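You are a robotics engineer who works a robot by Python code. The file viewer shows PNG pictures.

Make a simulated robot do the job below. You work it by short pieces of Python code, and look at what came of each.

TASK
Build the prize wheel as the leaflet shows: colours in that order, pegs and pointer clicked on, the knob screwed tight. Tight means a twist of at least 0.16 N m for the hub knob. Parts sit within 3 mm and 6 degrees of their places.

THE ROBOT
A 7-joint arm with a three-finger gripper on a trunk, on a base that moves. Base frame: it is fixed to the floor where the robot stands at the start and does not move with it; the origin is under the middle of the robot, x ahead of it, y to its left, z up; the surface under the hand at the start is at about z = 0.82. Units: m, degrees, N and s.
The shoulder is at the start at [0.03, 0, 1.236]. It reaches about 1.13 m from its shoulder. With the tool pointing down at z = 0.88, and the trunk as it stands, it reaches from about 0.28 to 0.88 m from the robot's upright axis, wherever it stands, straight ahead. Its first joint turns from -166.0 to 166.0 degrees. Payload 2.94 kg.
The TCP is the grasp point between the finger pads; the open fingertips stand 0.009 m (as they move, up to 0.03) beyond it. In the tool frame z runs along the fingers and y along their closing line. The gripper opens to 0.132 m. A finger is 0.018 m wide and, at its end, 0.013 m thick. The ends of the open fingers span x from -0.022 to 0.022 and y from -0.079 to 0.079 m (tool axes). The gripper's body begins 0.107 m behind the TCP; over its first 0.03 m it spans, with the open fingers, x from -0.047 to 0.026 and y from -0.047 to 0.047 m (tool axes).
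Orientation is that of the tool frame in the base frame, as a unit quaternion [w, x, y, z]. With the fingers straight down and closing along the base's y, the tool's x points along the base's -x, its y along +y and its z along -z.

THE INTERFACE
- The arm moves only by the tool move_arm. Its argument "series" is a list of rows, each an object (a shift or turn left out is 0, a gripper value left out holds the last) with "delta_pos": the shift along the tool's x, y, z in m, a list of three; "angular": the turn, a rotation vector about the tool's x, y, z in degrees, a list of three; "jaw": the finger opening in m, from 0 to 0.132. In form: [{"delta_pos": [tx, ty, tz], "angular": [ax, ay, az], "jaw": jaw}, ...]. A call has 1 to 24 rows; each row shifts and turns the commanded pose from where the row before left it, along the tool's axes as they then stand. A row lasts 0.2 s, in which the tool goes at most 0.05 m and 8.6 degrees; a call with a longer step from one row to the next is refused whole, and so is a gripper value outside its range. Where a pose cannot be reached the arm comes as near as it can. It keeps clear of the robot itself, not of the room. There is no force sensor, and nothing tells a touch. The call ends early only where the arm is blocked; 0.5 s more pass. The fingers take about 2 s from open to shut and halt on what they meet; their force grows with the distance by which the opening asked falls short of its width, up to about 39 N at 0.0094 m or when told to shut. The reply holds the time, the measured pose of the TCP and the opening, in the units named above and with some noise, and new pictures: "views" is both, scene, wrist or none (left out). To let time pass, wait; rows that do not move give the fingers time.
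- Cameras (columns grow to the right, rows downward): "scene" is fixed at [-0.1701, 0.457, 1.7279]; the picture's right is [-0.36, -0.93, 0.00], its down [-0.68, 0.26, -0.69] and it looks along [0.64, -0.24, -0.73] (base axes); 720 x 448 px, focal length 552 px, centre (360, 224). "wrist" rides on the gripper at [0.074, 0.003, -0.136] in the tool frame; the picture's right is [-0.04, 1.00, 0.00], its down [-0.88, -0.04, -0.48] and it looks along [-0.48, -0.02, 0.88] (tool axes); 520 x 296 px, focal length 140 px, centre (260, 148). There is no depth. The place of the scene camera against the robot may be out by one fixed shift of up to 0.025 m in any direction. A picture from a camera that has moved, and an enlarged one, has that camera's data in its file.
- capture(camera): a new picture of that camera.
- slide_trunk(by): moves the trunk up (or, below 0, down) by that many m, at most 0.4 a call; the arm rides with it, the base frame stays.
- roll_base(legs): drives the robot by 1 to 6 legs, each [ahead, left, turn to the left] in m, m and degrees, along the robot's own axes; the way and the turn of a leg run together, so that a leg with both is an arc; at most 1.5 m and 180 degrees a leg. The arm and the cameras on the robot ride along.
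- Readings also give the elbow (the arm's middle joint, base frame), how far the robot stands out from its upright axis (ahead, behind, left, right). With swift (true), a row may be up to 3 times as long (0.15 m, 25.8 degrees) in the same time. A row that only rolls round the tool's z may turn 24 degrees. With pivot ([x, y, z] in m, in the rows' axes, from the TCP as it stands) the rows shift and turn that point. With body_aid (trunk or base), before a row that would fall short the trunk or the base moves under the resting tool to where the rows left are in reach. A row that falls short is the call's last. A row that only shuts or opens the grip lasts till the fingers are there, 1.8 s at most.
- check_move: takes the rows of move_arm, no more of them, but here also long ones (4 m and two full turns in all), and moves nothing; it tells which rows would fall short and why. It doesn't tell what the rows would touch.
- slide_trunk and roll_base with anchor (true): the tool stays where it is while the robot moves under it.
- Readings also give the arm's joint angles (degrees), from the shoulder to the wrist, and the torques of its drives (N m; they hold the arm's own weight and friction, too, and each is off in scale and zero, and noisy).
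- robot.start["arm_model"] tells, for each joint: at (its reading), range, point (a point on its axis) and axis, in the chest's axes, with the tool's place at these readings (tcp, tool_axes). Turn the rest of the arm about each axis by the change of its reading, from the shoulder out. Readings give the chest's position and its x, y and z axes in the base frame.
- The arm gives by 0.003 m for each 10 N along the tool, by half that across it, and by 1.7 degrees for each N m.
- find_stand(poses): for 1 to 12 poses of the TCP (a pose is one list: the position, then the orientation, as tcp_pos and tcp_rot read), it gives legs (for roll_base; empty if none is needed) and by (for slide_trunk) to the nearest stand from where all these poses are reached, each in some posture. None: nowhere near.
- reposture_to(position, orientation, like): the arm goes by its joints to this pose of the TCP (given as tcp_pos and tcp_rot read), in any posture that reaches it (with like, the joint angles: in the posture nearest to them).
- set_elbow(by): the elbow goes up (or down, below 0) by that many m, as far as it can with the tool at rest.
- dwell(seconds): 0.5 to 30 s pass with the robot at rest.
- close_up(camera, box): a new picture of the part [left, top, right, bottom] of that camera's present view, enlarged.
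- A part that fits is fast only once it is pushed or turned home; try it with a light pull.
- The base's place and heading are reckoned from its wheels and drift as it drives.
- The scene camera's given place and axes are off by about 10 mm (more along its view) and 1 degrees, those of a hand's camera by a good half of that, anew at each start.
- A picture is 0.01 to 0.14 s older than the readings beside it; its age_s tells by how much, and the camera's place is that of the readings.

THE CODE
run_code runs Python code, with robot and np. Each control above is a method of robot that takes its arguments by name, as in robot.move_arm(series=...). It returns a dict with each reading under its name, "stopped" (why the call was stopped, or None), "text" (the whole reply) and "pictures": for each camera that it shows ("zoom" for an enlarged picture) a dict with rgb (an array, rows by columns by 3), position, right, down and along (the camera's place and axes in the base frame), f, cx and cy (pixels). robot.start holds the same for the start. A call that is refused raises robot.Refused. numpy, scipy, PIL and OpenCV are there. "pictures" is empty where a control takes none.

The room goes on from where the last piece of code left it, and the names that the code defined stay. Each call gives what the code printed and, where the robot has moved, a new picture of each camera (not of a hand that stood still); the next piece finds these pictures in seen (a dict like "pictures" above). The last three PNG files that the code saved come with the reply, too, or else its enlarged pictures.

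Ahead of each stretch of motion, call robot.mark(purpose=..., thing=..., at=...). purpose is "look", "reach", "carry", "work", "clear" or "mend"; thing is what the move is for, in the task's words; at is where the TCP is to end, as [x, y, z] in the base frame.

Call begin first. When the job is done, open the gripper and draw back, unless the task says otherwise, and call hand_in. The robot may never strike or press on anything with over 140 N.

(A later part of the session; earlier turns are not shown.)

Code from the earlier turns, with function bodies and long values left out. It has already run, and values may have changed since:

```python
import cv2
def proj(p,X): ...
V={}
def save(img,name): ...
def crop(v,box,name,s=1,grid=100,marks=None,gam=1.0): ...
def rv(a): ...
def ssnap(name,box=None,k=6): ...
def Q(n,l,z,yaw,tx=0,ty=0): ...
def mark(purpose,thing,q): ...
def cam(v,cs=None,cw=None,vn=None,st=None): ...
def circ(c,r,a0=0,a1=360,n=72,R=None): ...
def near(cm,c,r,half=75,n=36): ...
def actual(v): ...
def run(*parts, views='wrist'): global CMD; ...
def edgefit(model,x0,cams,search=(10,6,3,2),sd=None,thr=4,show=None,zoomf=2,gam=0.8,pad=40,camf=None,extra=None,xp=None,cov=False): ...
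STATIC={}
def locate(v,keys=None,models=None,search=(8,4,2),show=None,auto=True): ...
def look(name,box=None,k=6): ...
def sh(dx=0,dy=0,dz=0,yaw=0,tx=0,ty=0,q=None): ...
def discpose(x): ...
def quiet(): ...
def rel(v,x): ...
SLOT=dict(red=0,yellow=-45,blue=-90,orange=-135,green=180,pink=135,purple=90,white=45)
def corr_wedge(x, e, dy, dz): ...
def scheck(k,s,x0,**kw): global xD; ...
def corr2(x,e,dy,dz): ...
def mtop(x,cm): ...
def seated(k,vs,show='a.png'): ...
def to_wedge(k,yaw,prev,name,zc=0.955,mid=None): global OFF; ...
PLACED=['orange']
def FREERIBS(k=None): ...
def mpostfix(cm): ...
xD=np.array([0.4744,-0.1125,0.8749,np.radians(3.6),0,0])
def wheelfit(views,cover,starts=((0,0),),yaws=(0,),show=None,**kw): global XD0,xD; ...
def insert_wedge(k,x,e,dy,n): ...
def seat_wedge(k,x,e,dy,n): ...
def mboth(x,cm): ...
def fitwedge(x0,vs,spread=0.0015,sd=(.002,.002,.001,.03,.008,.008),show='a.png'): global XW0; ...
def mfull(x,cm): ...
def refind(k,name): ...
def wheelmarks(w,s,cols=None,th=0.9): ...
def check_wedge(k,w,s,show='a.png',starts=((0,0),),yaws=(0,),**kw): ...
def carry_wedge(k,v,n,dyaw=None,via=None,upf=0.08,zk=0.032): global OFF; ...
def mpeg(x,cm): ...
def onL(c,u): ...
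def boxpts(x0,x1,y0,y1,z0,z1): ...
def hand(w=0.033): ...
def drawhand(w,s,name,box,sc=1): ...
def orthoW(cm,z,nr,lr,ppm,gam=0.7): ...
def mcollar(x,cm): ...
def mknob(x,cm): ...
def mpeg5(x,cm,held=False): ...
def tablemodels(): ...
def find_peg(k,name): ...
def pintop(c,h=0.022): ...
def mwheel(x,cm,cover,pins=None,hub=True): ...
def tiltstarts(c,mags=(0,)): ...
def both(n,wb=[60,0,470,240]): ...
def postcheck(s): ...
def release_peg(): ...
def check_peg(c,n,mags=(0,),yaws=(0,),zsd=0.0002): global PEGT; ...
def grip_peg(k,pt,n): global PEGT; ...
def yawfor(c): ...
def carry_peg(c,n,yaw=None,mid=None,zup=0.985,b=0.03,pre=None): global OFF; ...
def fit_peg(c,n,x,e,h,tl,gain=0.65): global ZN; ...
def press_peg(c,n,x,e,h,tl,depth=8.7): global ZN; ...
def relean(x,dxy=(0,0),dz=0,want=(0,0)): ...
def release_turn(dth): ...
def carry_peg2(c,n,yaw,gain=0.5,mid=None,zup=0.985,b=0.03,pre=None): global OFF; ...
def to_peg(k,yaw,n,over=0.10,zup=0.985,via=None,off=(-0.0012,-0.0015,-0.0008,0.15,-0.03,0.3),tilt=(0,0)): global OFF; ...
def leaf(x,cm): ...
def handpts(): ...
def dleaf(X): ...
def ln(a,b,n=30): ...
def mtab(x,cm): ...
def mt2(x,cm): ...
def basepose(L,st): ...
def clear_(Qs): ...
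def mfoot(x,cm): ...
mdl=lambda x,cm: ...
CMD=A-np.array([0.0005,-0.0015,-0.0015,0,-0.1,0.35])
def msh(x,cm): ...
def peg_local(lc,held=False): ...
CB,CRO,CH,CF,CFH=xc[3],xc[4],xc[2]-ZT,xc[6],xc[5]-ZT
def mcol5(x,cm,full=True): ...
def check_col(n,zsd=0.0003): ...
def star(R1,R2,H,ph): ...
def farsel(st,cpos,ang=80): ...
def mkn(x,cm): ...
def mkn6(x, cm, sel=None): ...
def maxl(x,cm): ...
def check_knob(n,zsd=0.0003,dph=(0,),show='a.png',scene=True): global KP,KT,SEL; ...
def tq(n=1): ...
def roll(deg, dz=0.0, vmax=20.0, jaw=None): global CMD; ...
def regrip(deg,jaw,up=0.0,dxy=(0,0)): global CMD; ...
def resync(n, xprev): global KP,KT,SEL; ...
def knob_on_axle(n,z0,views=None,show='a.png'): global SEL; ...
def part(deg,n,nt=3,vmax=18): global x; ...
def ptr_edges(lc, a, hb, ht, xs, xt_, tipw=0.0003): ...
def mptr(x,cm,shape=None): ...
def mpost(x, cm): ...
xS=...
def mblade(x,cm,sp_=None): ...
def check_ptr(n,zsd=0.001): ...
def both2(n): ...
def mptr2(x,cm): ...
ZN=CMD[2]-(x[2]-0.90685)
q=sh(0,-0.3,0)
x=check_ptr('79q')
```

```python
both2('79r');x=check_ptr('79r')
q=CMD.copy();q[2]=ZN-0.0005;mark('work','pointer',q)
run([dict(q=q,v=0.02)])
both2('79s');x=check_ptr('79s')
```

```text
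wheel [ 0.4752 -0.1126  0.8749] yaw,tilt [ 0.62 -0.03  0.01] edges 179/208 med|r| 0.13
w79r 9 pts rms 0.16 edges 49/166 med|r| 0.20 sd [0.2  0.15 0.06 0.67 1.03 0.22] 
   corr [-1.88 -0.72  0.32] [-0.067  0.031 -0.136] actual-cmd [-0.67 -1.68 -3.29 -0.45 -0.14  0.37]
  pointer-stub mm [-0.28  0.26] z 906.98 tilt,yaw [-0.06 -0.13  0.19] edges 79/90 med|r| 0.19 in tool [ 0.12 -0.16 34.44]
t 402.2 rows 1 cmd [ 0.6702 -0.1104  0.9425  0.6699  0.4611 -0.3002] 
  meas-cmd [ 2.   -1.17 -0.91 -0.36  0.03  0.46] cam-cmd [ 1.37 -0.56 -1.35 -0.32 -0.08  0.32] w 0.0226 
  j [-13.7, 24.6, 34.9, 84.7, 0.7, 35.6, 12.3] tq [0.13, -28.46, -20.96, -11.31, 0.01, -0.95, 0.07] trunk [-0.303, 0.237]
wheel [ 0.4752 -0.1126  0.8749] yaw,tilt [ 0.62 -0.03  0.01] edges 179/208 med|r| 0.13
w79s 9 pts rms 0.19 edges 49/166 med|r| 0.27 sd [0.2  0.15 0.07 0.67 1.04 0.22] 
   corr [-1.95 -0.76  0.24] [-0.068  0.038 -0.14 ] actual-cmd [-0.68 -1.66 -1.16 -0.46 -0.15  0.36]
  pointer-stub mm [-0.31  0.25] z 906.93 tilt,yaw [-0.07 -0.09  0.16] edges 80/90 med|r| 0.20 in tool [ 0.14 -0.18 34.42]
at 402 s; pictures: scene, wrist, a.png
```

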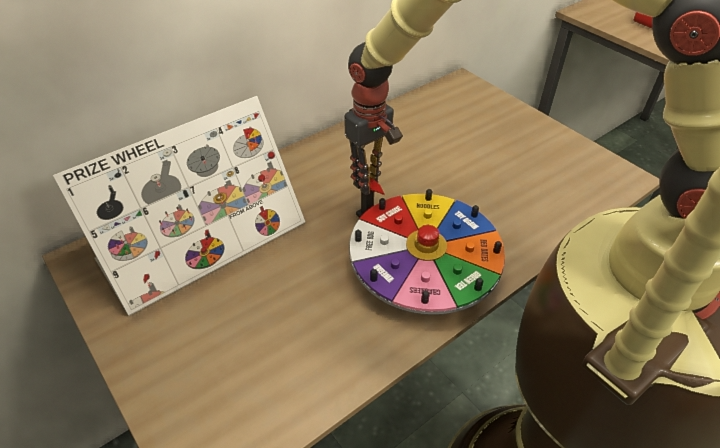

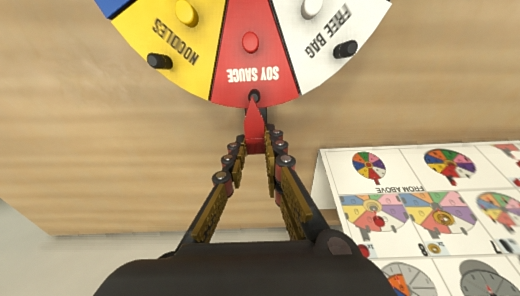

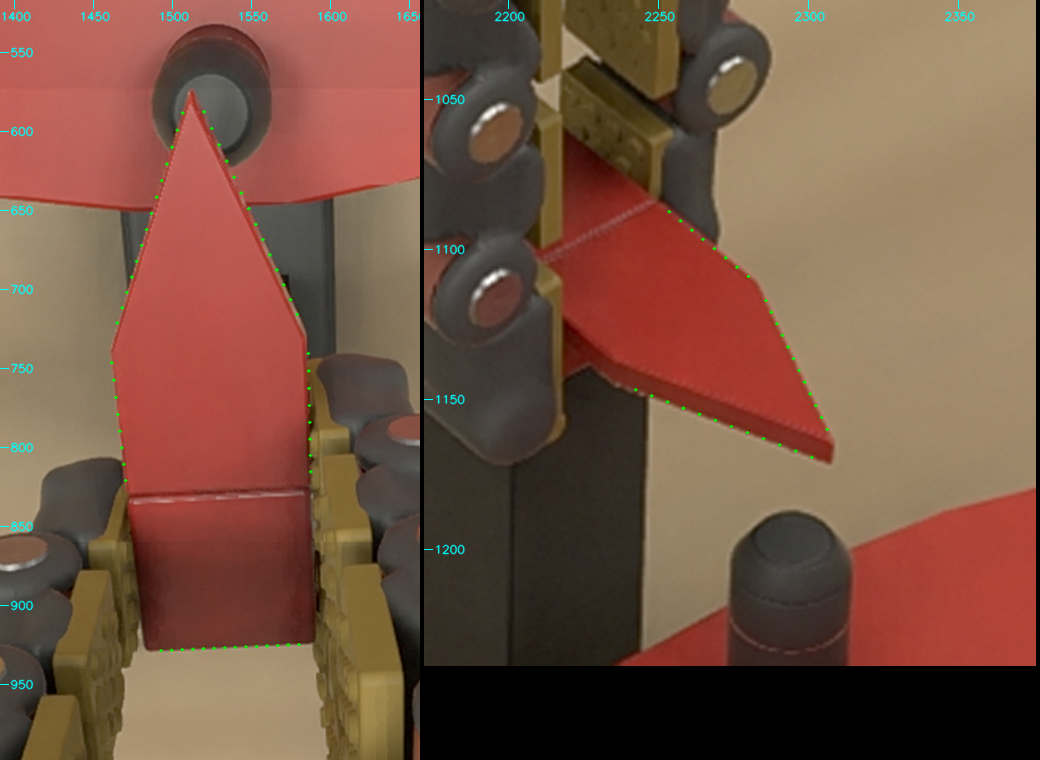

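```python
for n in ['43','44','45','46','47','48','50','50b','50a','50p','50q','52d','52a','52p','52q','54a','54p','54q','56a','56p','56q','58a','58p','58q','60a','60p','60q','68a','68p','68q']:
    L=V['w'+n]['log'];a=actual('w'+n)
    print(n,'t',L['time'],'cmd z %.1f'%(L['cmd'][2]*1e3),'act z %.2f'%(a[2]*1e3),'act-cmd',((a-L['cmd'])[:3]*1e3).round(1),'tq',L['joint torques'][:6],'w',L['width'])
ims=[]
for n in ['44','45','46','47','48']:
    cm=cam('s'+n);u=proj(cm,np.array([0.571,-0.008,0.895]));im=crop(cm,[u[0]-60,u[1]-70,u[0]+60,u[1]+70],None,3,grid=20,gam=.7);cv2.putText(im,n,(150,410),0,.8,(255,0,0),2);ims.append(im)
save(np.hstack(ims),'a.png')
```

```text
43 t 159.1 cmd z 933.4 act z 932.91 act-cmd [ 0.4 -0.7 -0.4] tq [-0.13, -26.11, -18.11, -8.07, -0.08, -0.05] w 0.0131
44 t 159.7 cmd z 932.6 act z 931.94 act-cmd [-0.6 -0.9 -0.6] tq [-0.6, -25.2, -18.16, -8.4, 0.13, 0.0] w 0.0131
45 t 160.6 cmd z 924.6 act z 924.60 act-cmd [-0.2 -1.4  0. ] tq [1.24, -25.53, -17.88, -7.61, -0.09, 0.23] w 0.0131
46 t 161.6 cmd z 911.6 act z 913.96 act-cmd [-0.5 -1.8  2.4] tq [0.56, -23.37, -16.25, -6.73, 0.02, 0.07] w 0.0131
47 t 162.2 cmd z 908.1 act z 913.33 act-cmd [-0.3 -1.5  5.3] tq [0.31, -20.23, -14.73, -6.56, -0.08, -0.72] w 0.0131
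48 t 163.2 cmd z 922.0 act z 920.63 act-cmd [-0.4 -1.8 -1.4] tq [-0.11, -27.6, -18.98, -8.47, 0.11, 0.19] w 0.0131
50 t 172.4 cmd z 933.8 act z 934.04 act-cmd [-0.7 -0.7  0.2] tq [0.24, -22.37, -17.08, -7.72, 0.02, -0.08] w 0.0133
50b t 173.3 cmd z 931.2 act z 931.73 act-cmd [-0.2 -1.   0.5] tq [-0.09, -23.14, -17.55, -7.27, 0.0, 0.09] w 0.0133
50a t 174.3 cmd z 922.9 act z 923.77 act-cmd [-0.2 -0.5  0.8] tq [-0.57, -22.88, -17.26, -7.3, -0.08, -0.05] w 0.0133
50p t 175.6 cmd z 906.6 act z 912.42 act-cmd [-0.5 -1.4  5.8] tq [-1.64, -17.1, -13.38, -4.99, 0.31, -0.67] w 0.0133
50q t 176.6 cmd z 920.5 act z 919.24 act-cmd [-0.6 -1.9 -1.2] tq [0.1, -24.53, -18.58, -7.6, -0.22, -0.05] w 0.0133
52d t 189.6 cmd z 930.0 act z 929.95 act-cmd [ 1.1 -1.5 -0.1] tq [0.16, -18.54, -15.14, -5.59, 0.07, 0.05] w 0.0134
52a t 190.3 cmd z 923.0 act z 922.46 act-cmd [ 1.7 -1.3 -0.6] tq [0.19, -18.55, -15.6, -5.21, 0.06, 0.01] w 0.0134
52p t 191.5 cmd z 907.2 act z 911.87 act-cmd [ 1.8 -1.9  4.6] tq [-1.54, -14.64, -12.39, -4.26, 0.54, -0.2] w 0.0134
52q t 192.3 cmd z 921.1 act z 919.57 act-cmd [ 1.4 -2.7 -1.6] tq [-2.55, -18.54, -16.11, -6.22, 0.21, 0.17] w 0.0134
54a t 207.1 cmd z 923.7 act z 924.01 act-cmd [ 0.2 -1.3  0.3] tq [-0.04, -13.06, -12.76, -3.93, -0.08, -0.02] w 0.0131
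54p t 208.3 cmd z 907.5 act z 913.19 act-cmd [ 0.8 -1.3  5.7] tq [0.04, -8.33, -8.74, -2.4, -0.08, 0.05] w 0.0131
54q t 209.2 cmd z 921.4 act z 920.46 act-cmd [ 1.4 -2.6 -1. ] tq [-1.09, -12.58, -12.71, -2.32, -0.1, 0.7] w 0.0131
56a t 224.2 cmd z 923.6 act z 925.43 act-cmd [ 0.6 -3.1  1.8] tq [0.16, -12.72, -12.46, -1.7, -0.11, 0.3] w 0.0139
56p t 225.6 cmd z 906.5 act z 913.47 act-cmd [ 0.1 -1.6  7. ] tq [-0.18, -8.34, -8.77, -3.0, -0.01, -0.42] w 0.0139
56q t 226.6 cmd z 920.4 act z 920.11 act-cmd [ 1.1 -2.4 -0.3] tq [0.62, -13.35, -13.49, -3.04, -0.03, 0.15] w 0.0139
58a t 240.7 cmd z 925.5 act z 925.20 act-cmd [ 2.1 -1.6 -0.3] tq [0.37, -17.19, -14.6, -4.77, -0.05, 0.0] w 0.0136
58p t 242.1 cmd z 908.0 act z 913.12 act-cmd [ 1.3 -1.2  5.1] tq [2.09, -12.66, -10.57, -3.35, -0.67, -0.05] w 0.0136
58q t 243.2 cmd z 921.9 act z 920.68 act-cmd [ 1.7 -1.3 -1.2] tq [1.42, -18.67, -15.03, -4.01, -0.37, 0.27] w 0.0136
60a t 257.6 cmd z 928.3 act z 927.22 act-cmd [ 1.1 -3.1 -1.1] tq [0.28, -23.41, -17.71, -7.2, 0.13, 0.32] w 0.0143
60p t 258.9 cmd z 911.6 act z 915.69 act-cmd [ 1.5 -1.8  4.1] tq [1.02, -18.23, -13.53, -5.73, -0.14, -0.58] w 0.0143
60q t 259.9 cmd z 925.5 act z 922.88 act-cmd [ 0.5 -3.1 -2.7] tq [0.03, -25.4, -18.75, -8.73, 0.14, 0.23] w 0.0143
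68a t 290.2 cmd z 926.9 act z 925.19 act-cmd [-0.2 -2.2 -1.7] tq [-0.08, -24.19, -17.85, -6.62, 0.09, 0.27] w 0.0144
68p t 291.4 cmd z 911.0 act z 914.65 act-cmd [-0.3  0.2  3.7] tq [0.72, -18.94, -14.03, -6.01, 0.01, -0.38] w 0.0144
68q t 292.3 cmd z 924.9 act z 922.42 act-cmd [-0.7 -0.4 -2.5] tq [0.77, -25.46, -19.95, -9.35, -0.31, -0.07] w 0.0137
at 402 s; pictures: a.png
```

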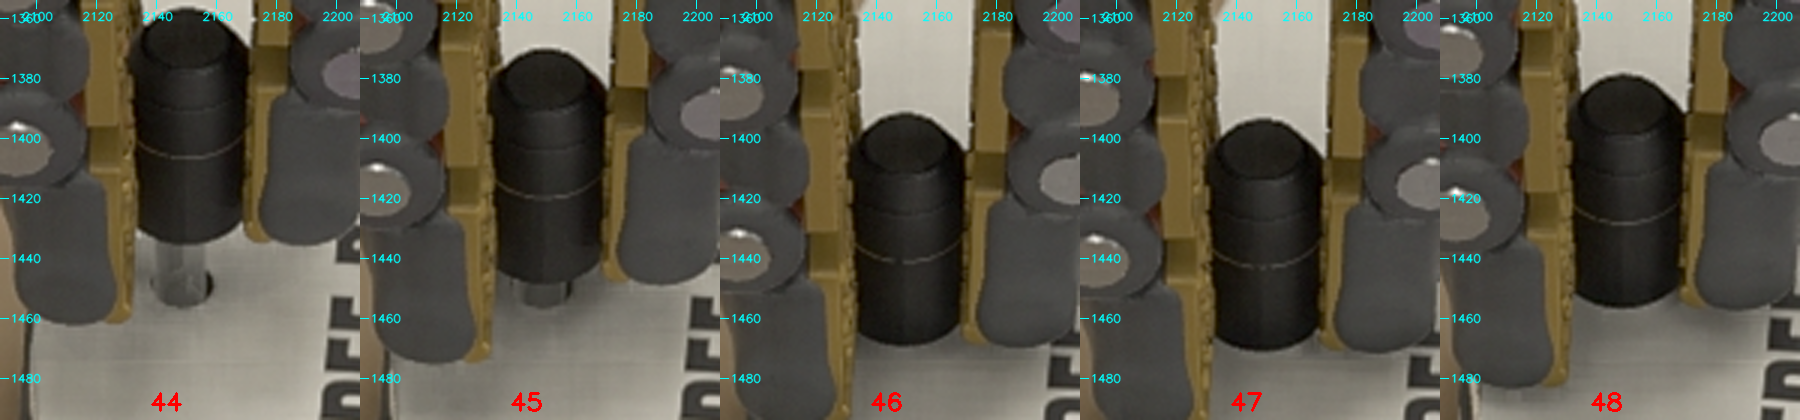

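```python
qF=Q(0.52,-0.17,1.09,0,0,0)
mark('clear','pointer',qF)
run(0.045,[dict(q=sh(0,0,75),v=0.15,b=0.035,jaw=0.08),dict(q=qF)])
look('w80',[60,0,470,240]);ssnap('s80',[335,150,520,320]);wheelfit(['s80'],PLACED,yaws=(-3,0,3))
STATIC['disc']=lambda cm,x=xD.copy():mwheel(x,cm,PLACED);wheelmarks('w80','s80');locate('w80',models=['disc'],auto=False,search=(5,3,2))
crop('s80',[2040,960,3100,1920],'a.png',1.3,gam=.8)
cm=cam('w80');u=proj(cm,np.array([0.52,-0.112,0.88]));crop('w80',[u[0]-560,u[1]-560,u[0]+560,u[1]+480],'b.png',1.2,gam=.8);quiet()
```

```text
t 405.3 rows 10 cmd [ 0.52 -0.17  1.09  0.    0.    0.  ] 
  meas-cmd [ 0.94 -1.35 -1.1  -0.16  0.    0.  ] cam-cmd [ 2.77 -1.11 -0.3  -0.07  0.03 -0.  ] w 0.0801 
  j [-10.7, -5.8, 34.2, 110.2, 0.0, 41.2, 10.3] tq [0.36, -15.42, -16.38, -10.39, 0.05, 0.03, -0.01] trunk [-0.303, 0.237]
wheel [ 0.4752 -0.1126  0.8749] yaw,tilt [ 0.62 -0.03  0.01] edges 178/208 med|r| 0.12
w80 21 pts rms 0.13 edges 112/166 med|r| 0.18 sd [0.27 0.27 0.1  0.77 0.75 0.18] 
   corr [-3.18 -0.16 -0.95] [-0.026  0.001 -0.145] actual-cmd [-0.42 -1.53 -1.25 -0.21  0.   -0.  ]
at 405 s; pictures: scene, wrist, a.png, b.png
```

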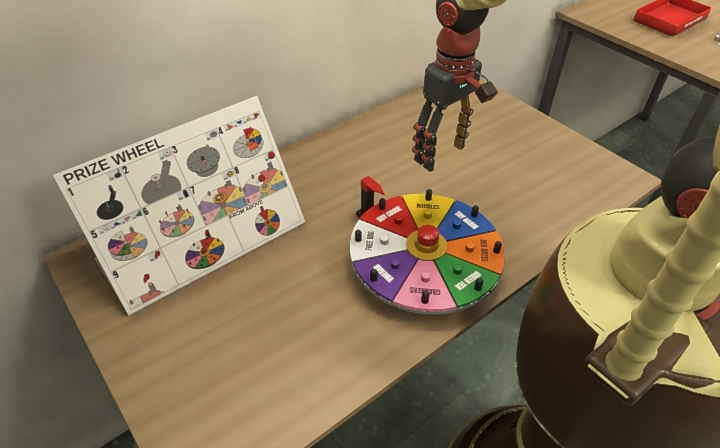

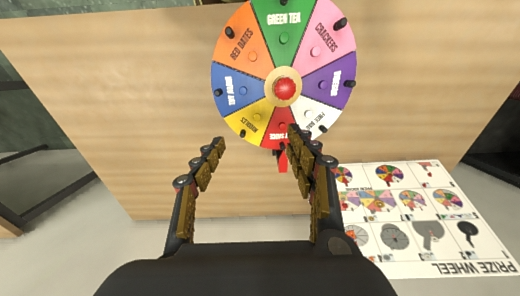

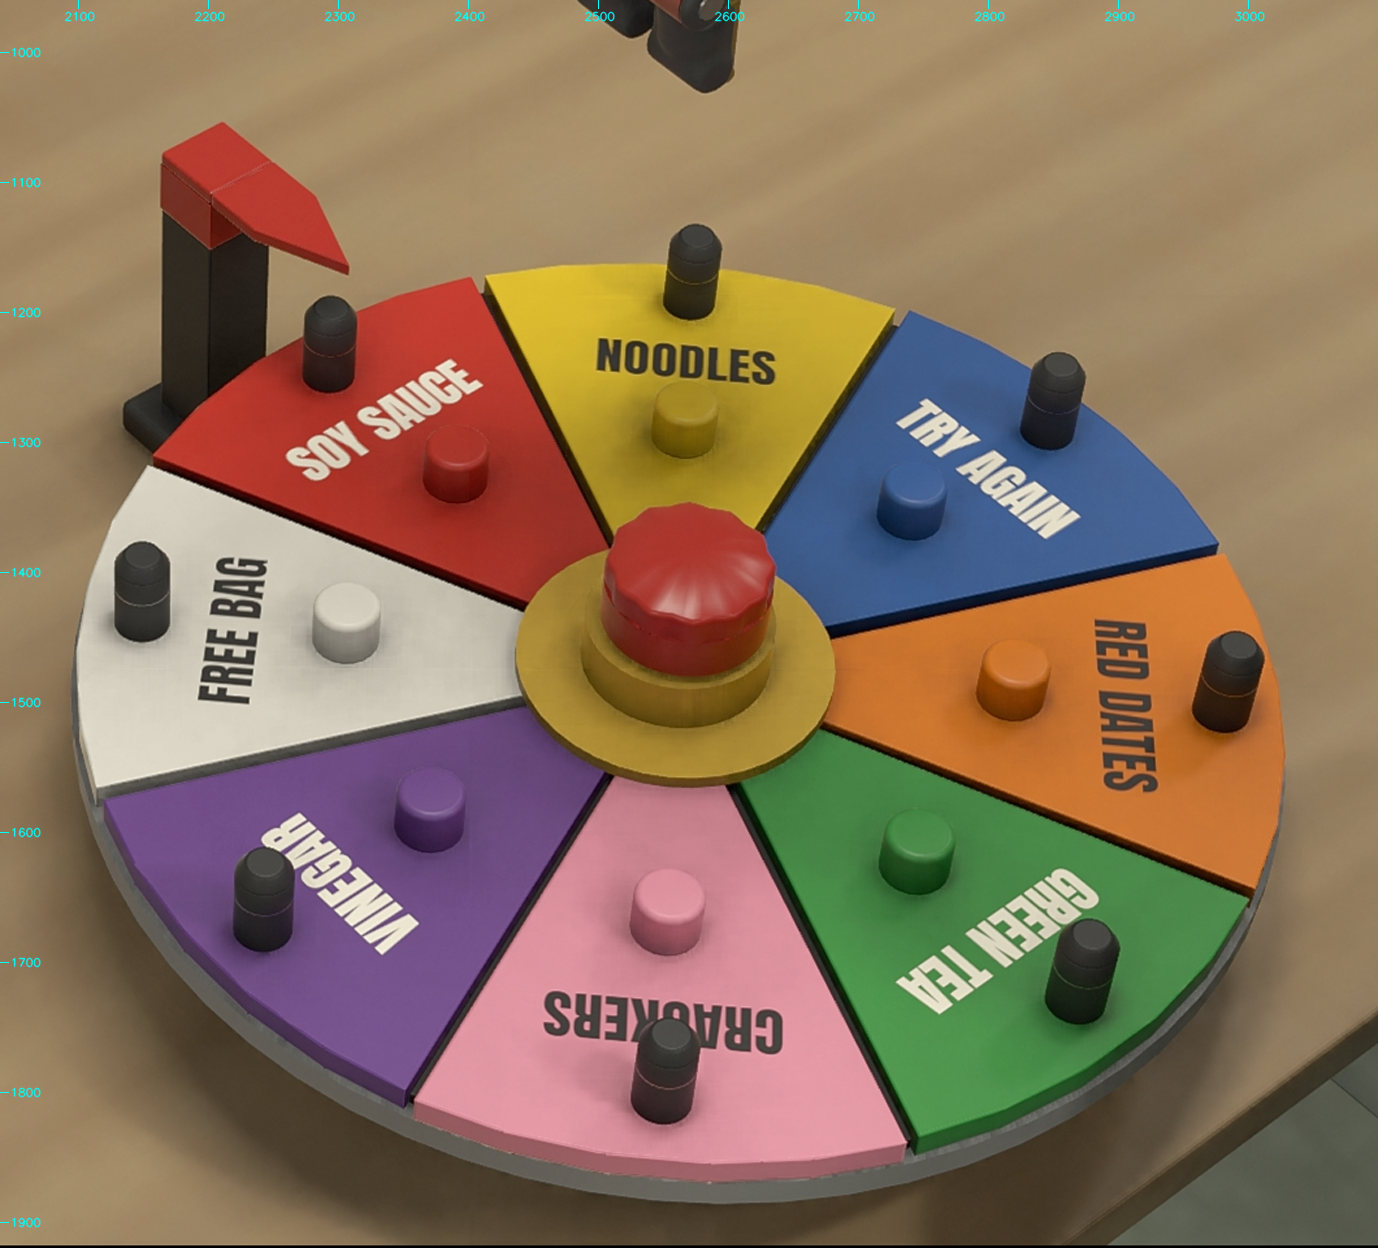

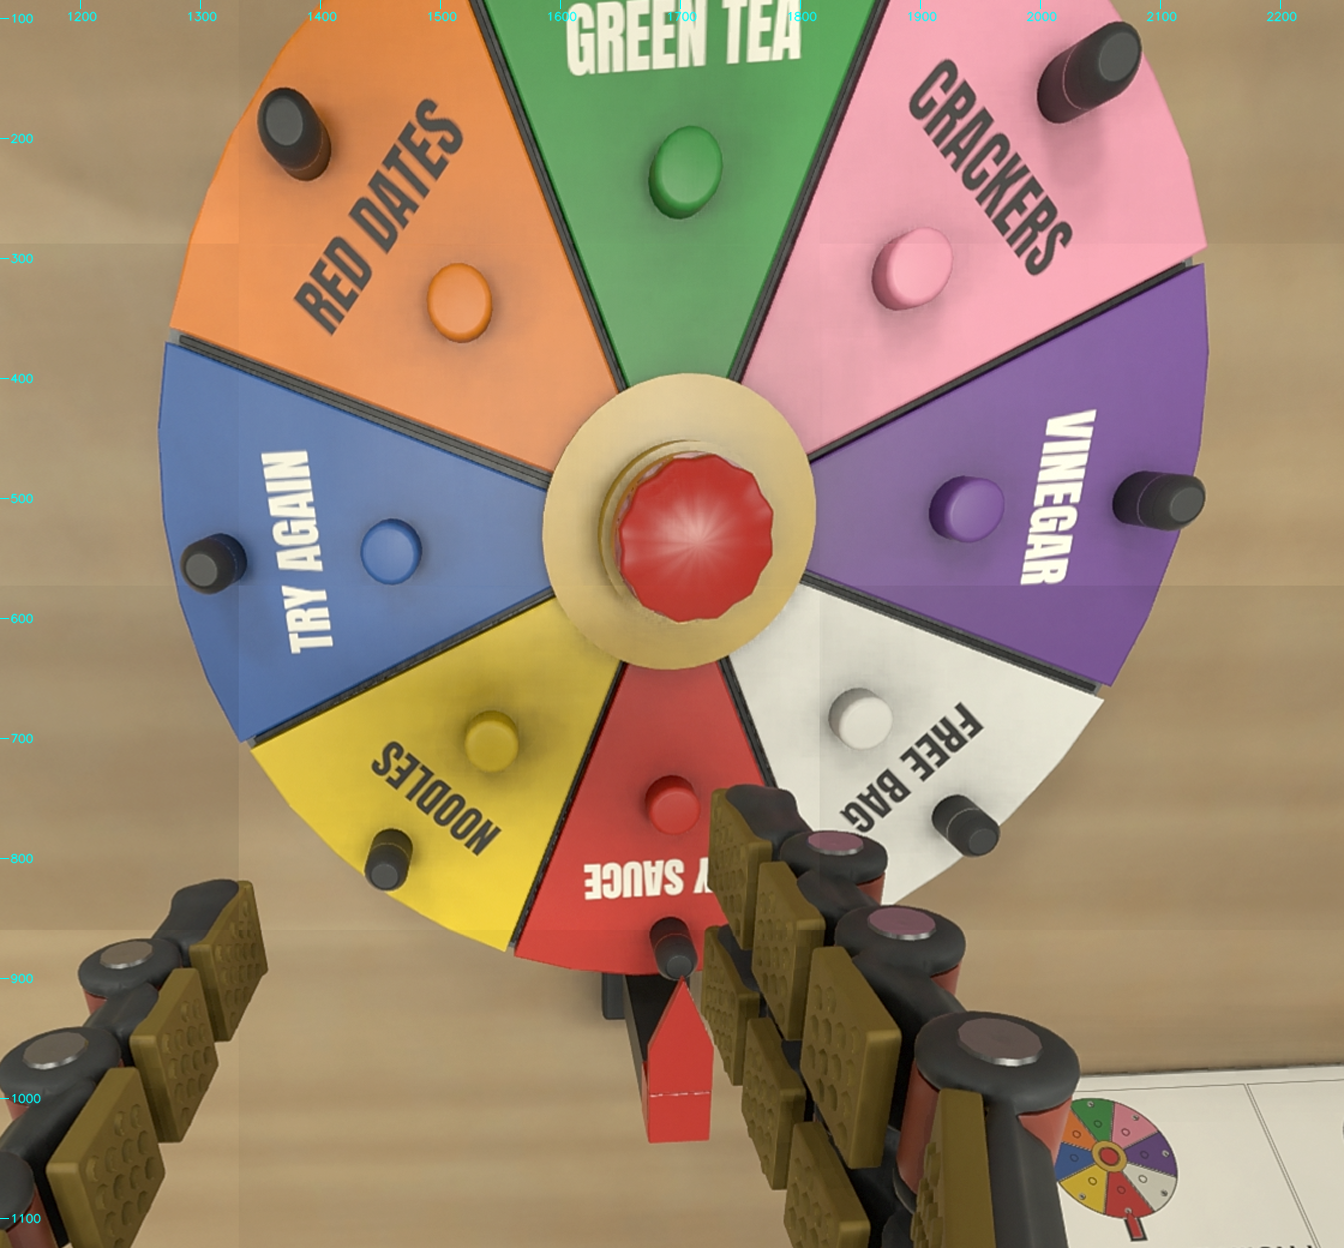

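```python
od,Rd_=discpose(xD)
for c in SLOT:
    p0=pintop(c,0.008)
    y,i=edgefit(mpeg5,[*p0,0,0],['s80','w80'],search=(4,2),sd=[.002,.002,.002,.01,.01])
    print('peg',c,'off mm',((y[:3]-p0)*1e3).round(2),'lean',np.degrees(y[3:]).round(1),i)
for c in SLOT:
    try: seated(c,['s80'])
    except Exception as ex: print(c,ex)
y,i=edgefit(lambda x,cm:[p_@rv([x[3],x[4],0]).T+x[:3] for p_ in [near(dict(position=cm['position']-x[:3]),[0,0,0],CF,70,30),circ([0,0,CFH],CF,n=60)]],[od[0],od[1],0.883,0,0],['s80','w80'],search=(4,2),sd=[.002,.002,.002,.01,.01]);print('collar',((y[:3]-od-[0,0,0.008])*1e3).round(2),np.degrees(y[3:]).round(2),i)
knob_on_axle('80',0.9035,show=None)
PSEL={};y,i=edgefit(mptr,[xS[0],xS[1],0.9068,0,0,0],['s80','w80'],search=(4,2),sd=[.002,.002,.002,.01,.01,.03],show='a.png',zoomf=4);print('pointer',((y[:3]-[xS[0],xS[1],0.9068])*1e3).round(2),np.degrees(y[3:]).round(2),i)
ssnap('sfin',None,2);a=cv2.resize(V['s0']['rgb'],(1440,896),interpolation=cv2.INTER_AREA);b=V['sfin']['rgb']
save(cv2.addWeighted(a,0.5,cv2.resize(b,(1440,896)),0.5,0),'b.png');quiet()
```

```text
peg red off mm [ 0.05 -0.03  0.01] lean [-0.  -0.1] edges 87/92 med|r| 0.11
peg yellow off mm [ 0.02 -0.    0.04] lean [-0.1 -0.2] edges 92/92 med|r| 0.09
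peg blue off mm [0.   0.06 0.05] lean [-0.1 -0.1] edges 91/92 med|r| 0.09
peg orange off mm [0.05 0.02 0.03] lean [ 0.1 -0.1] edges 92/92 med|r| 0.10
peg green off mm [ 0.08 -0.04  0.01] lean [0.2 0. ] edges 64/92 med|r| 0.09
peg pink off mm [ 0.04 -0.04  0.18] lean [-0.1 -0.1] edges 89/92 med|r| 0.11
peg purple off mm [ 0.04 -0.05  0.08] lean [ 0. -0.] edges 91/92 med|r| 0.07
peg white off mm [ 0.05 -0.05  0.08] lean [-0.  -0.1] edges 92/92 med|r| 0.10
   red seated? hole-pin mm [-0.21  0.06  0.45] dyaw -0.12 tilt [-0.36  0.12] edges 92/128 med|r| 0.29
   yellow seated? hole-pin mm [-0.22  0.11 -0.85] dyaw -0.34 tilt [-0.31 -0.23] edges 89/128 med|r| 0.26
   blue seated? hole-pin mm [ 0.05  0.25 -0.05] dyaw -0.31 tilt [ 0.14 -0.33] edges 88/128 med|r| 0.18
   orange seated? hole-pin mm [ 0.42  0.49 -0.45] dyaw 0.19 tilt [-0.3  -0.38] edges 96/128 med|r| 0.24
   green seated? hole-pin mm [0.62 0.77 0.04] dyaw -0.10 tilt [-0.38 -0.26] edges 96/128 med|r| 0.20
   pink seated? hole-pin mm [ 0.01  0.39 -0.82] dyaw 0.19 tilt [-0.63 -0.47] edges 103/128 med|r| 0.34
   purple seated? hole-pin mm [-0.7  -0.83 -0.13] dyaw -0.05 tilt [-0.35 -0.26] edges 100/128 med|r| 0.14
   white seated? hole-pin mm [-0.46 -0.3   0.22] dyaw -0.14 tilt [-0.38 -0.24] edges 99/128 med|r| 0.19
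collar [ 0.33  0.59 -0.03] [-0.13 -0.06] edges 169/180 med|r| 0.17
80 z 903.52 phase 18.22 edges 104/106 med|r| 0.13
pointer [ 0.1   0.14 -0.45] [-0.05 -0.1   0.54] edges 113/114 med|r| 0.14
at 405 s; pictures: a.png, b.png
```

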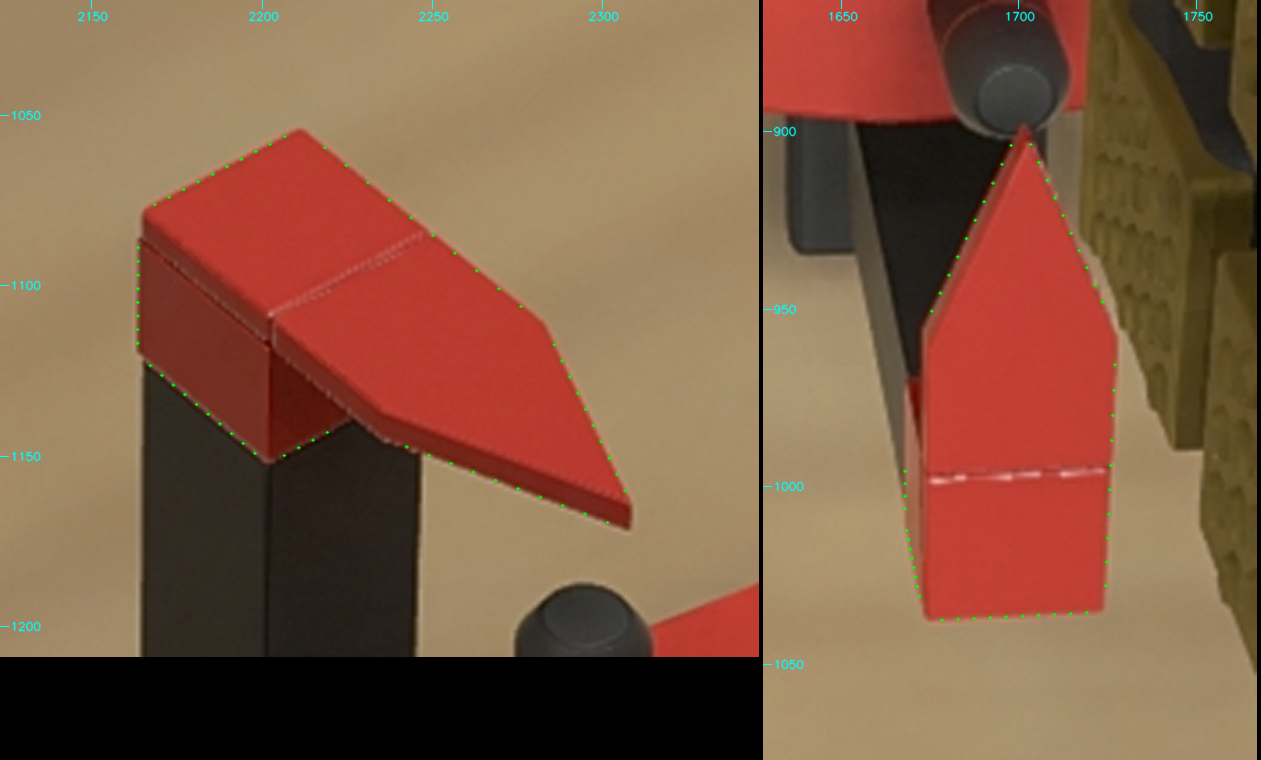

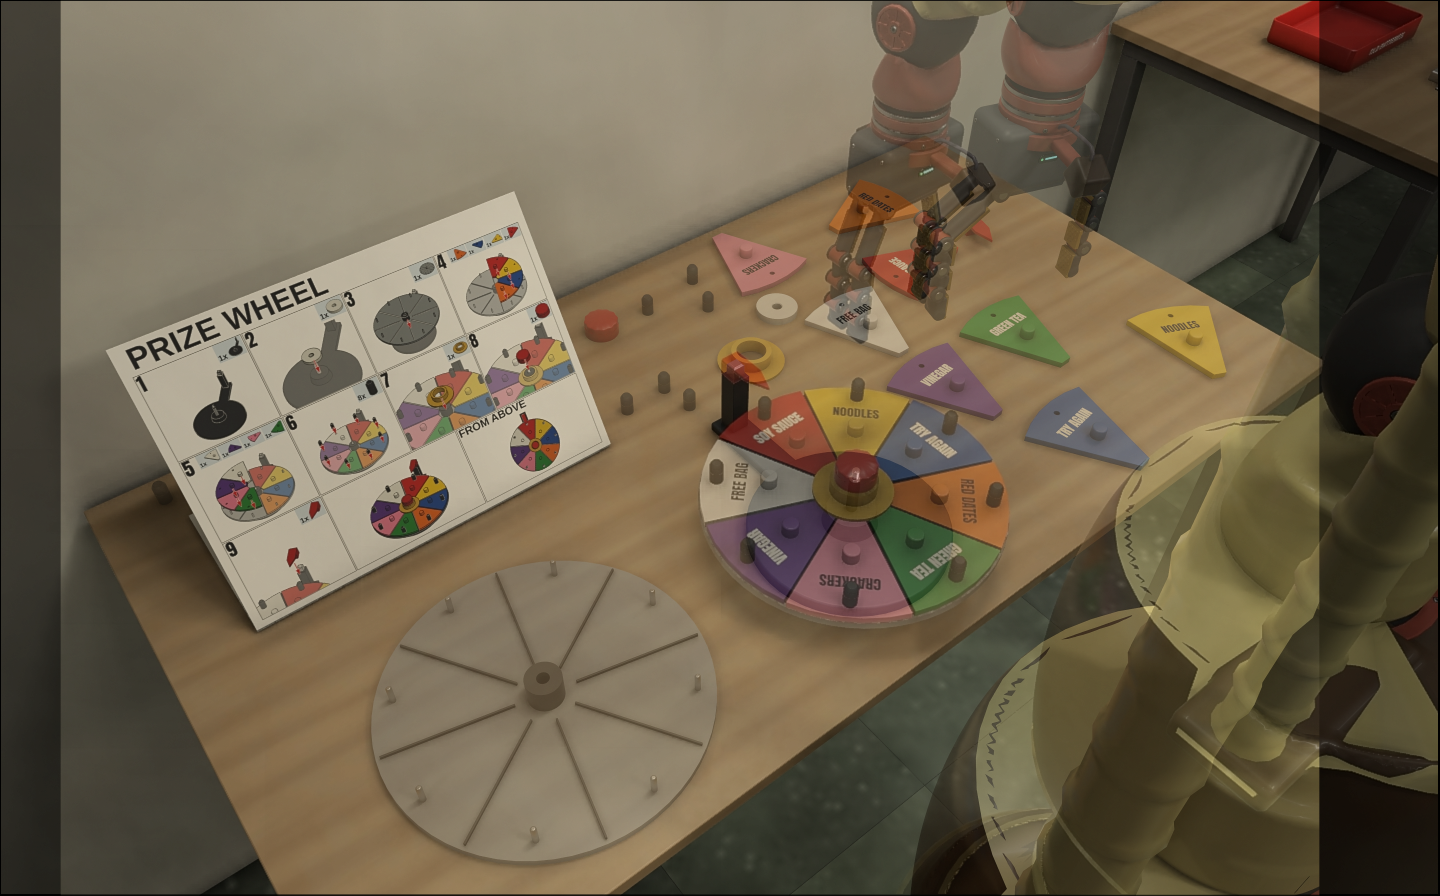

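Request:
hand_in()

```text
Handed in.
```

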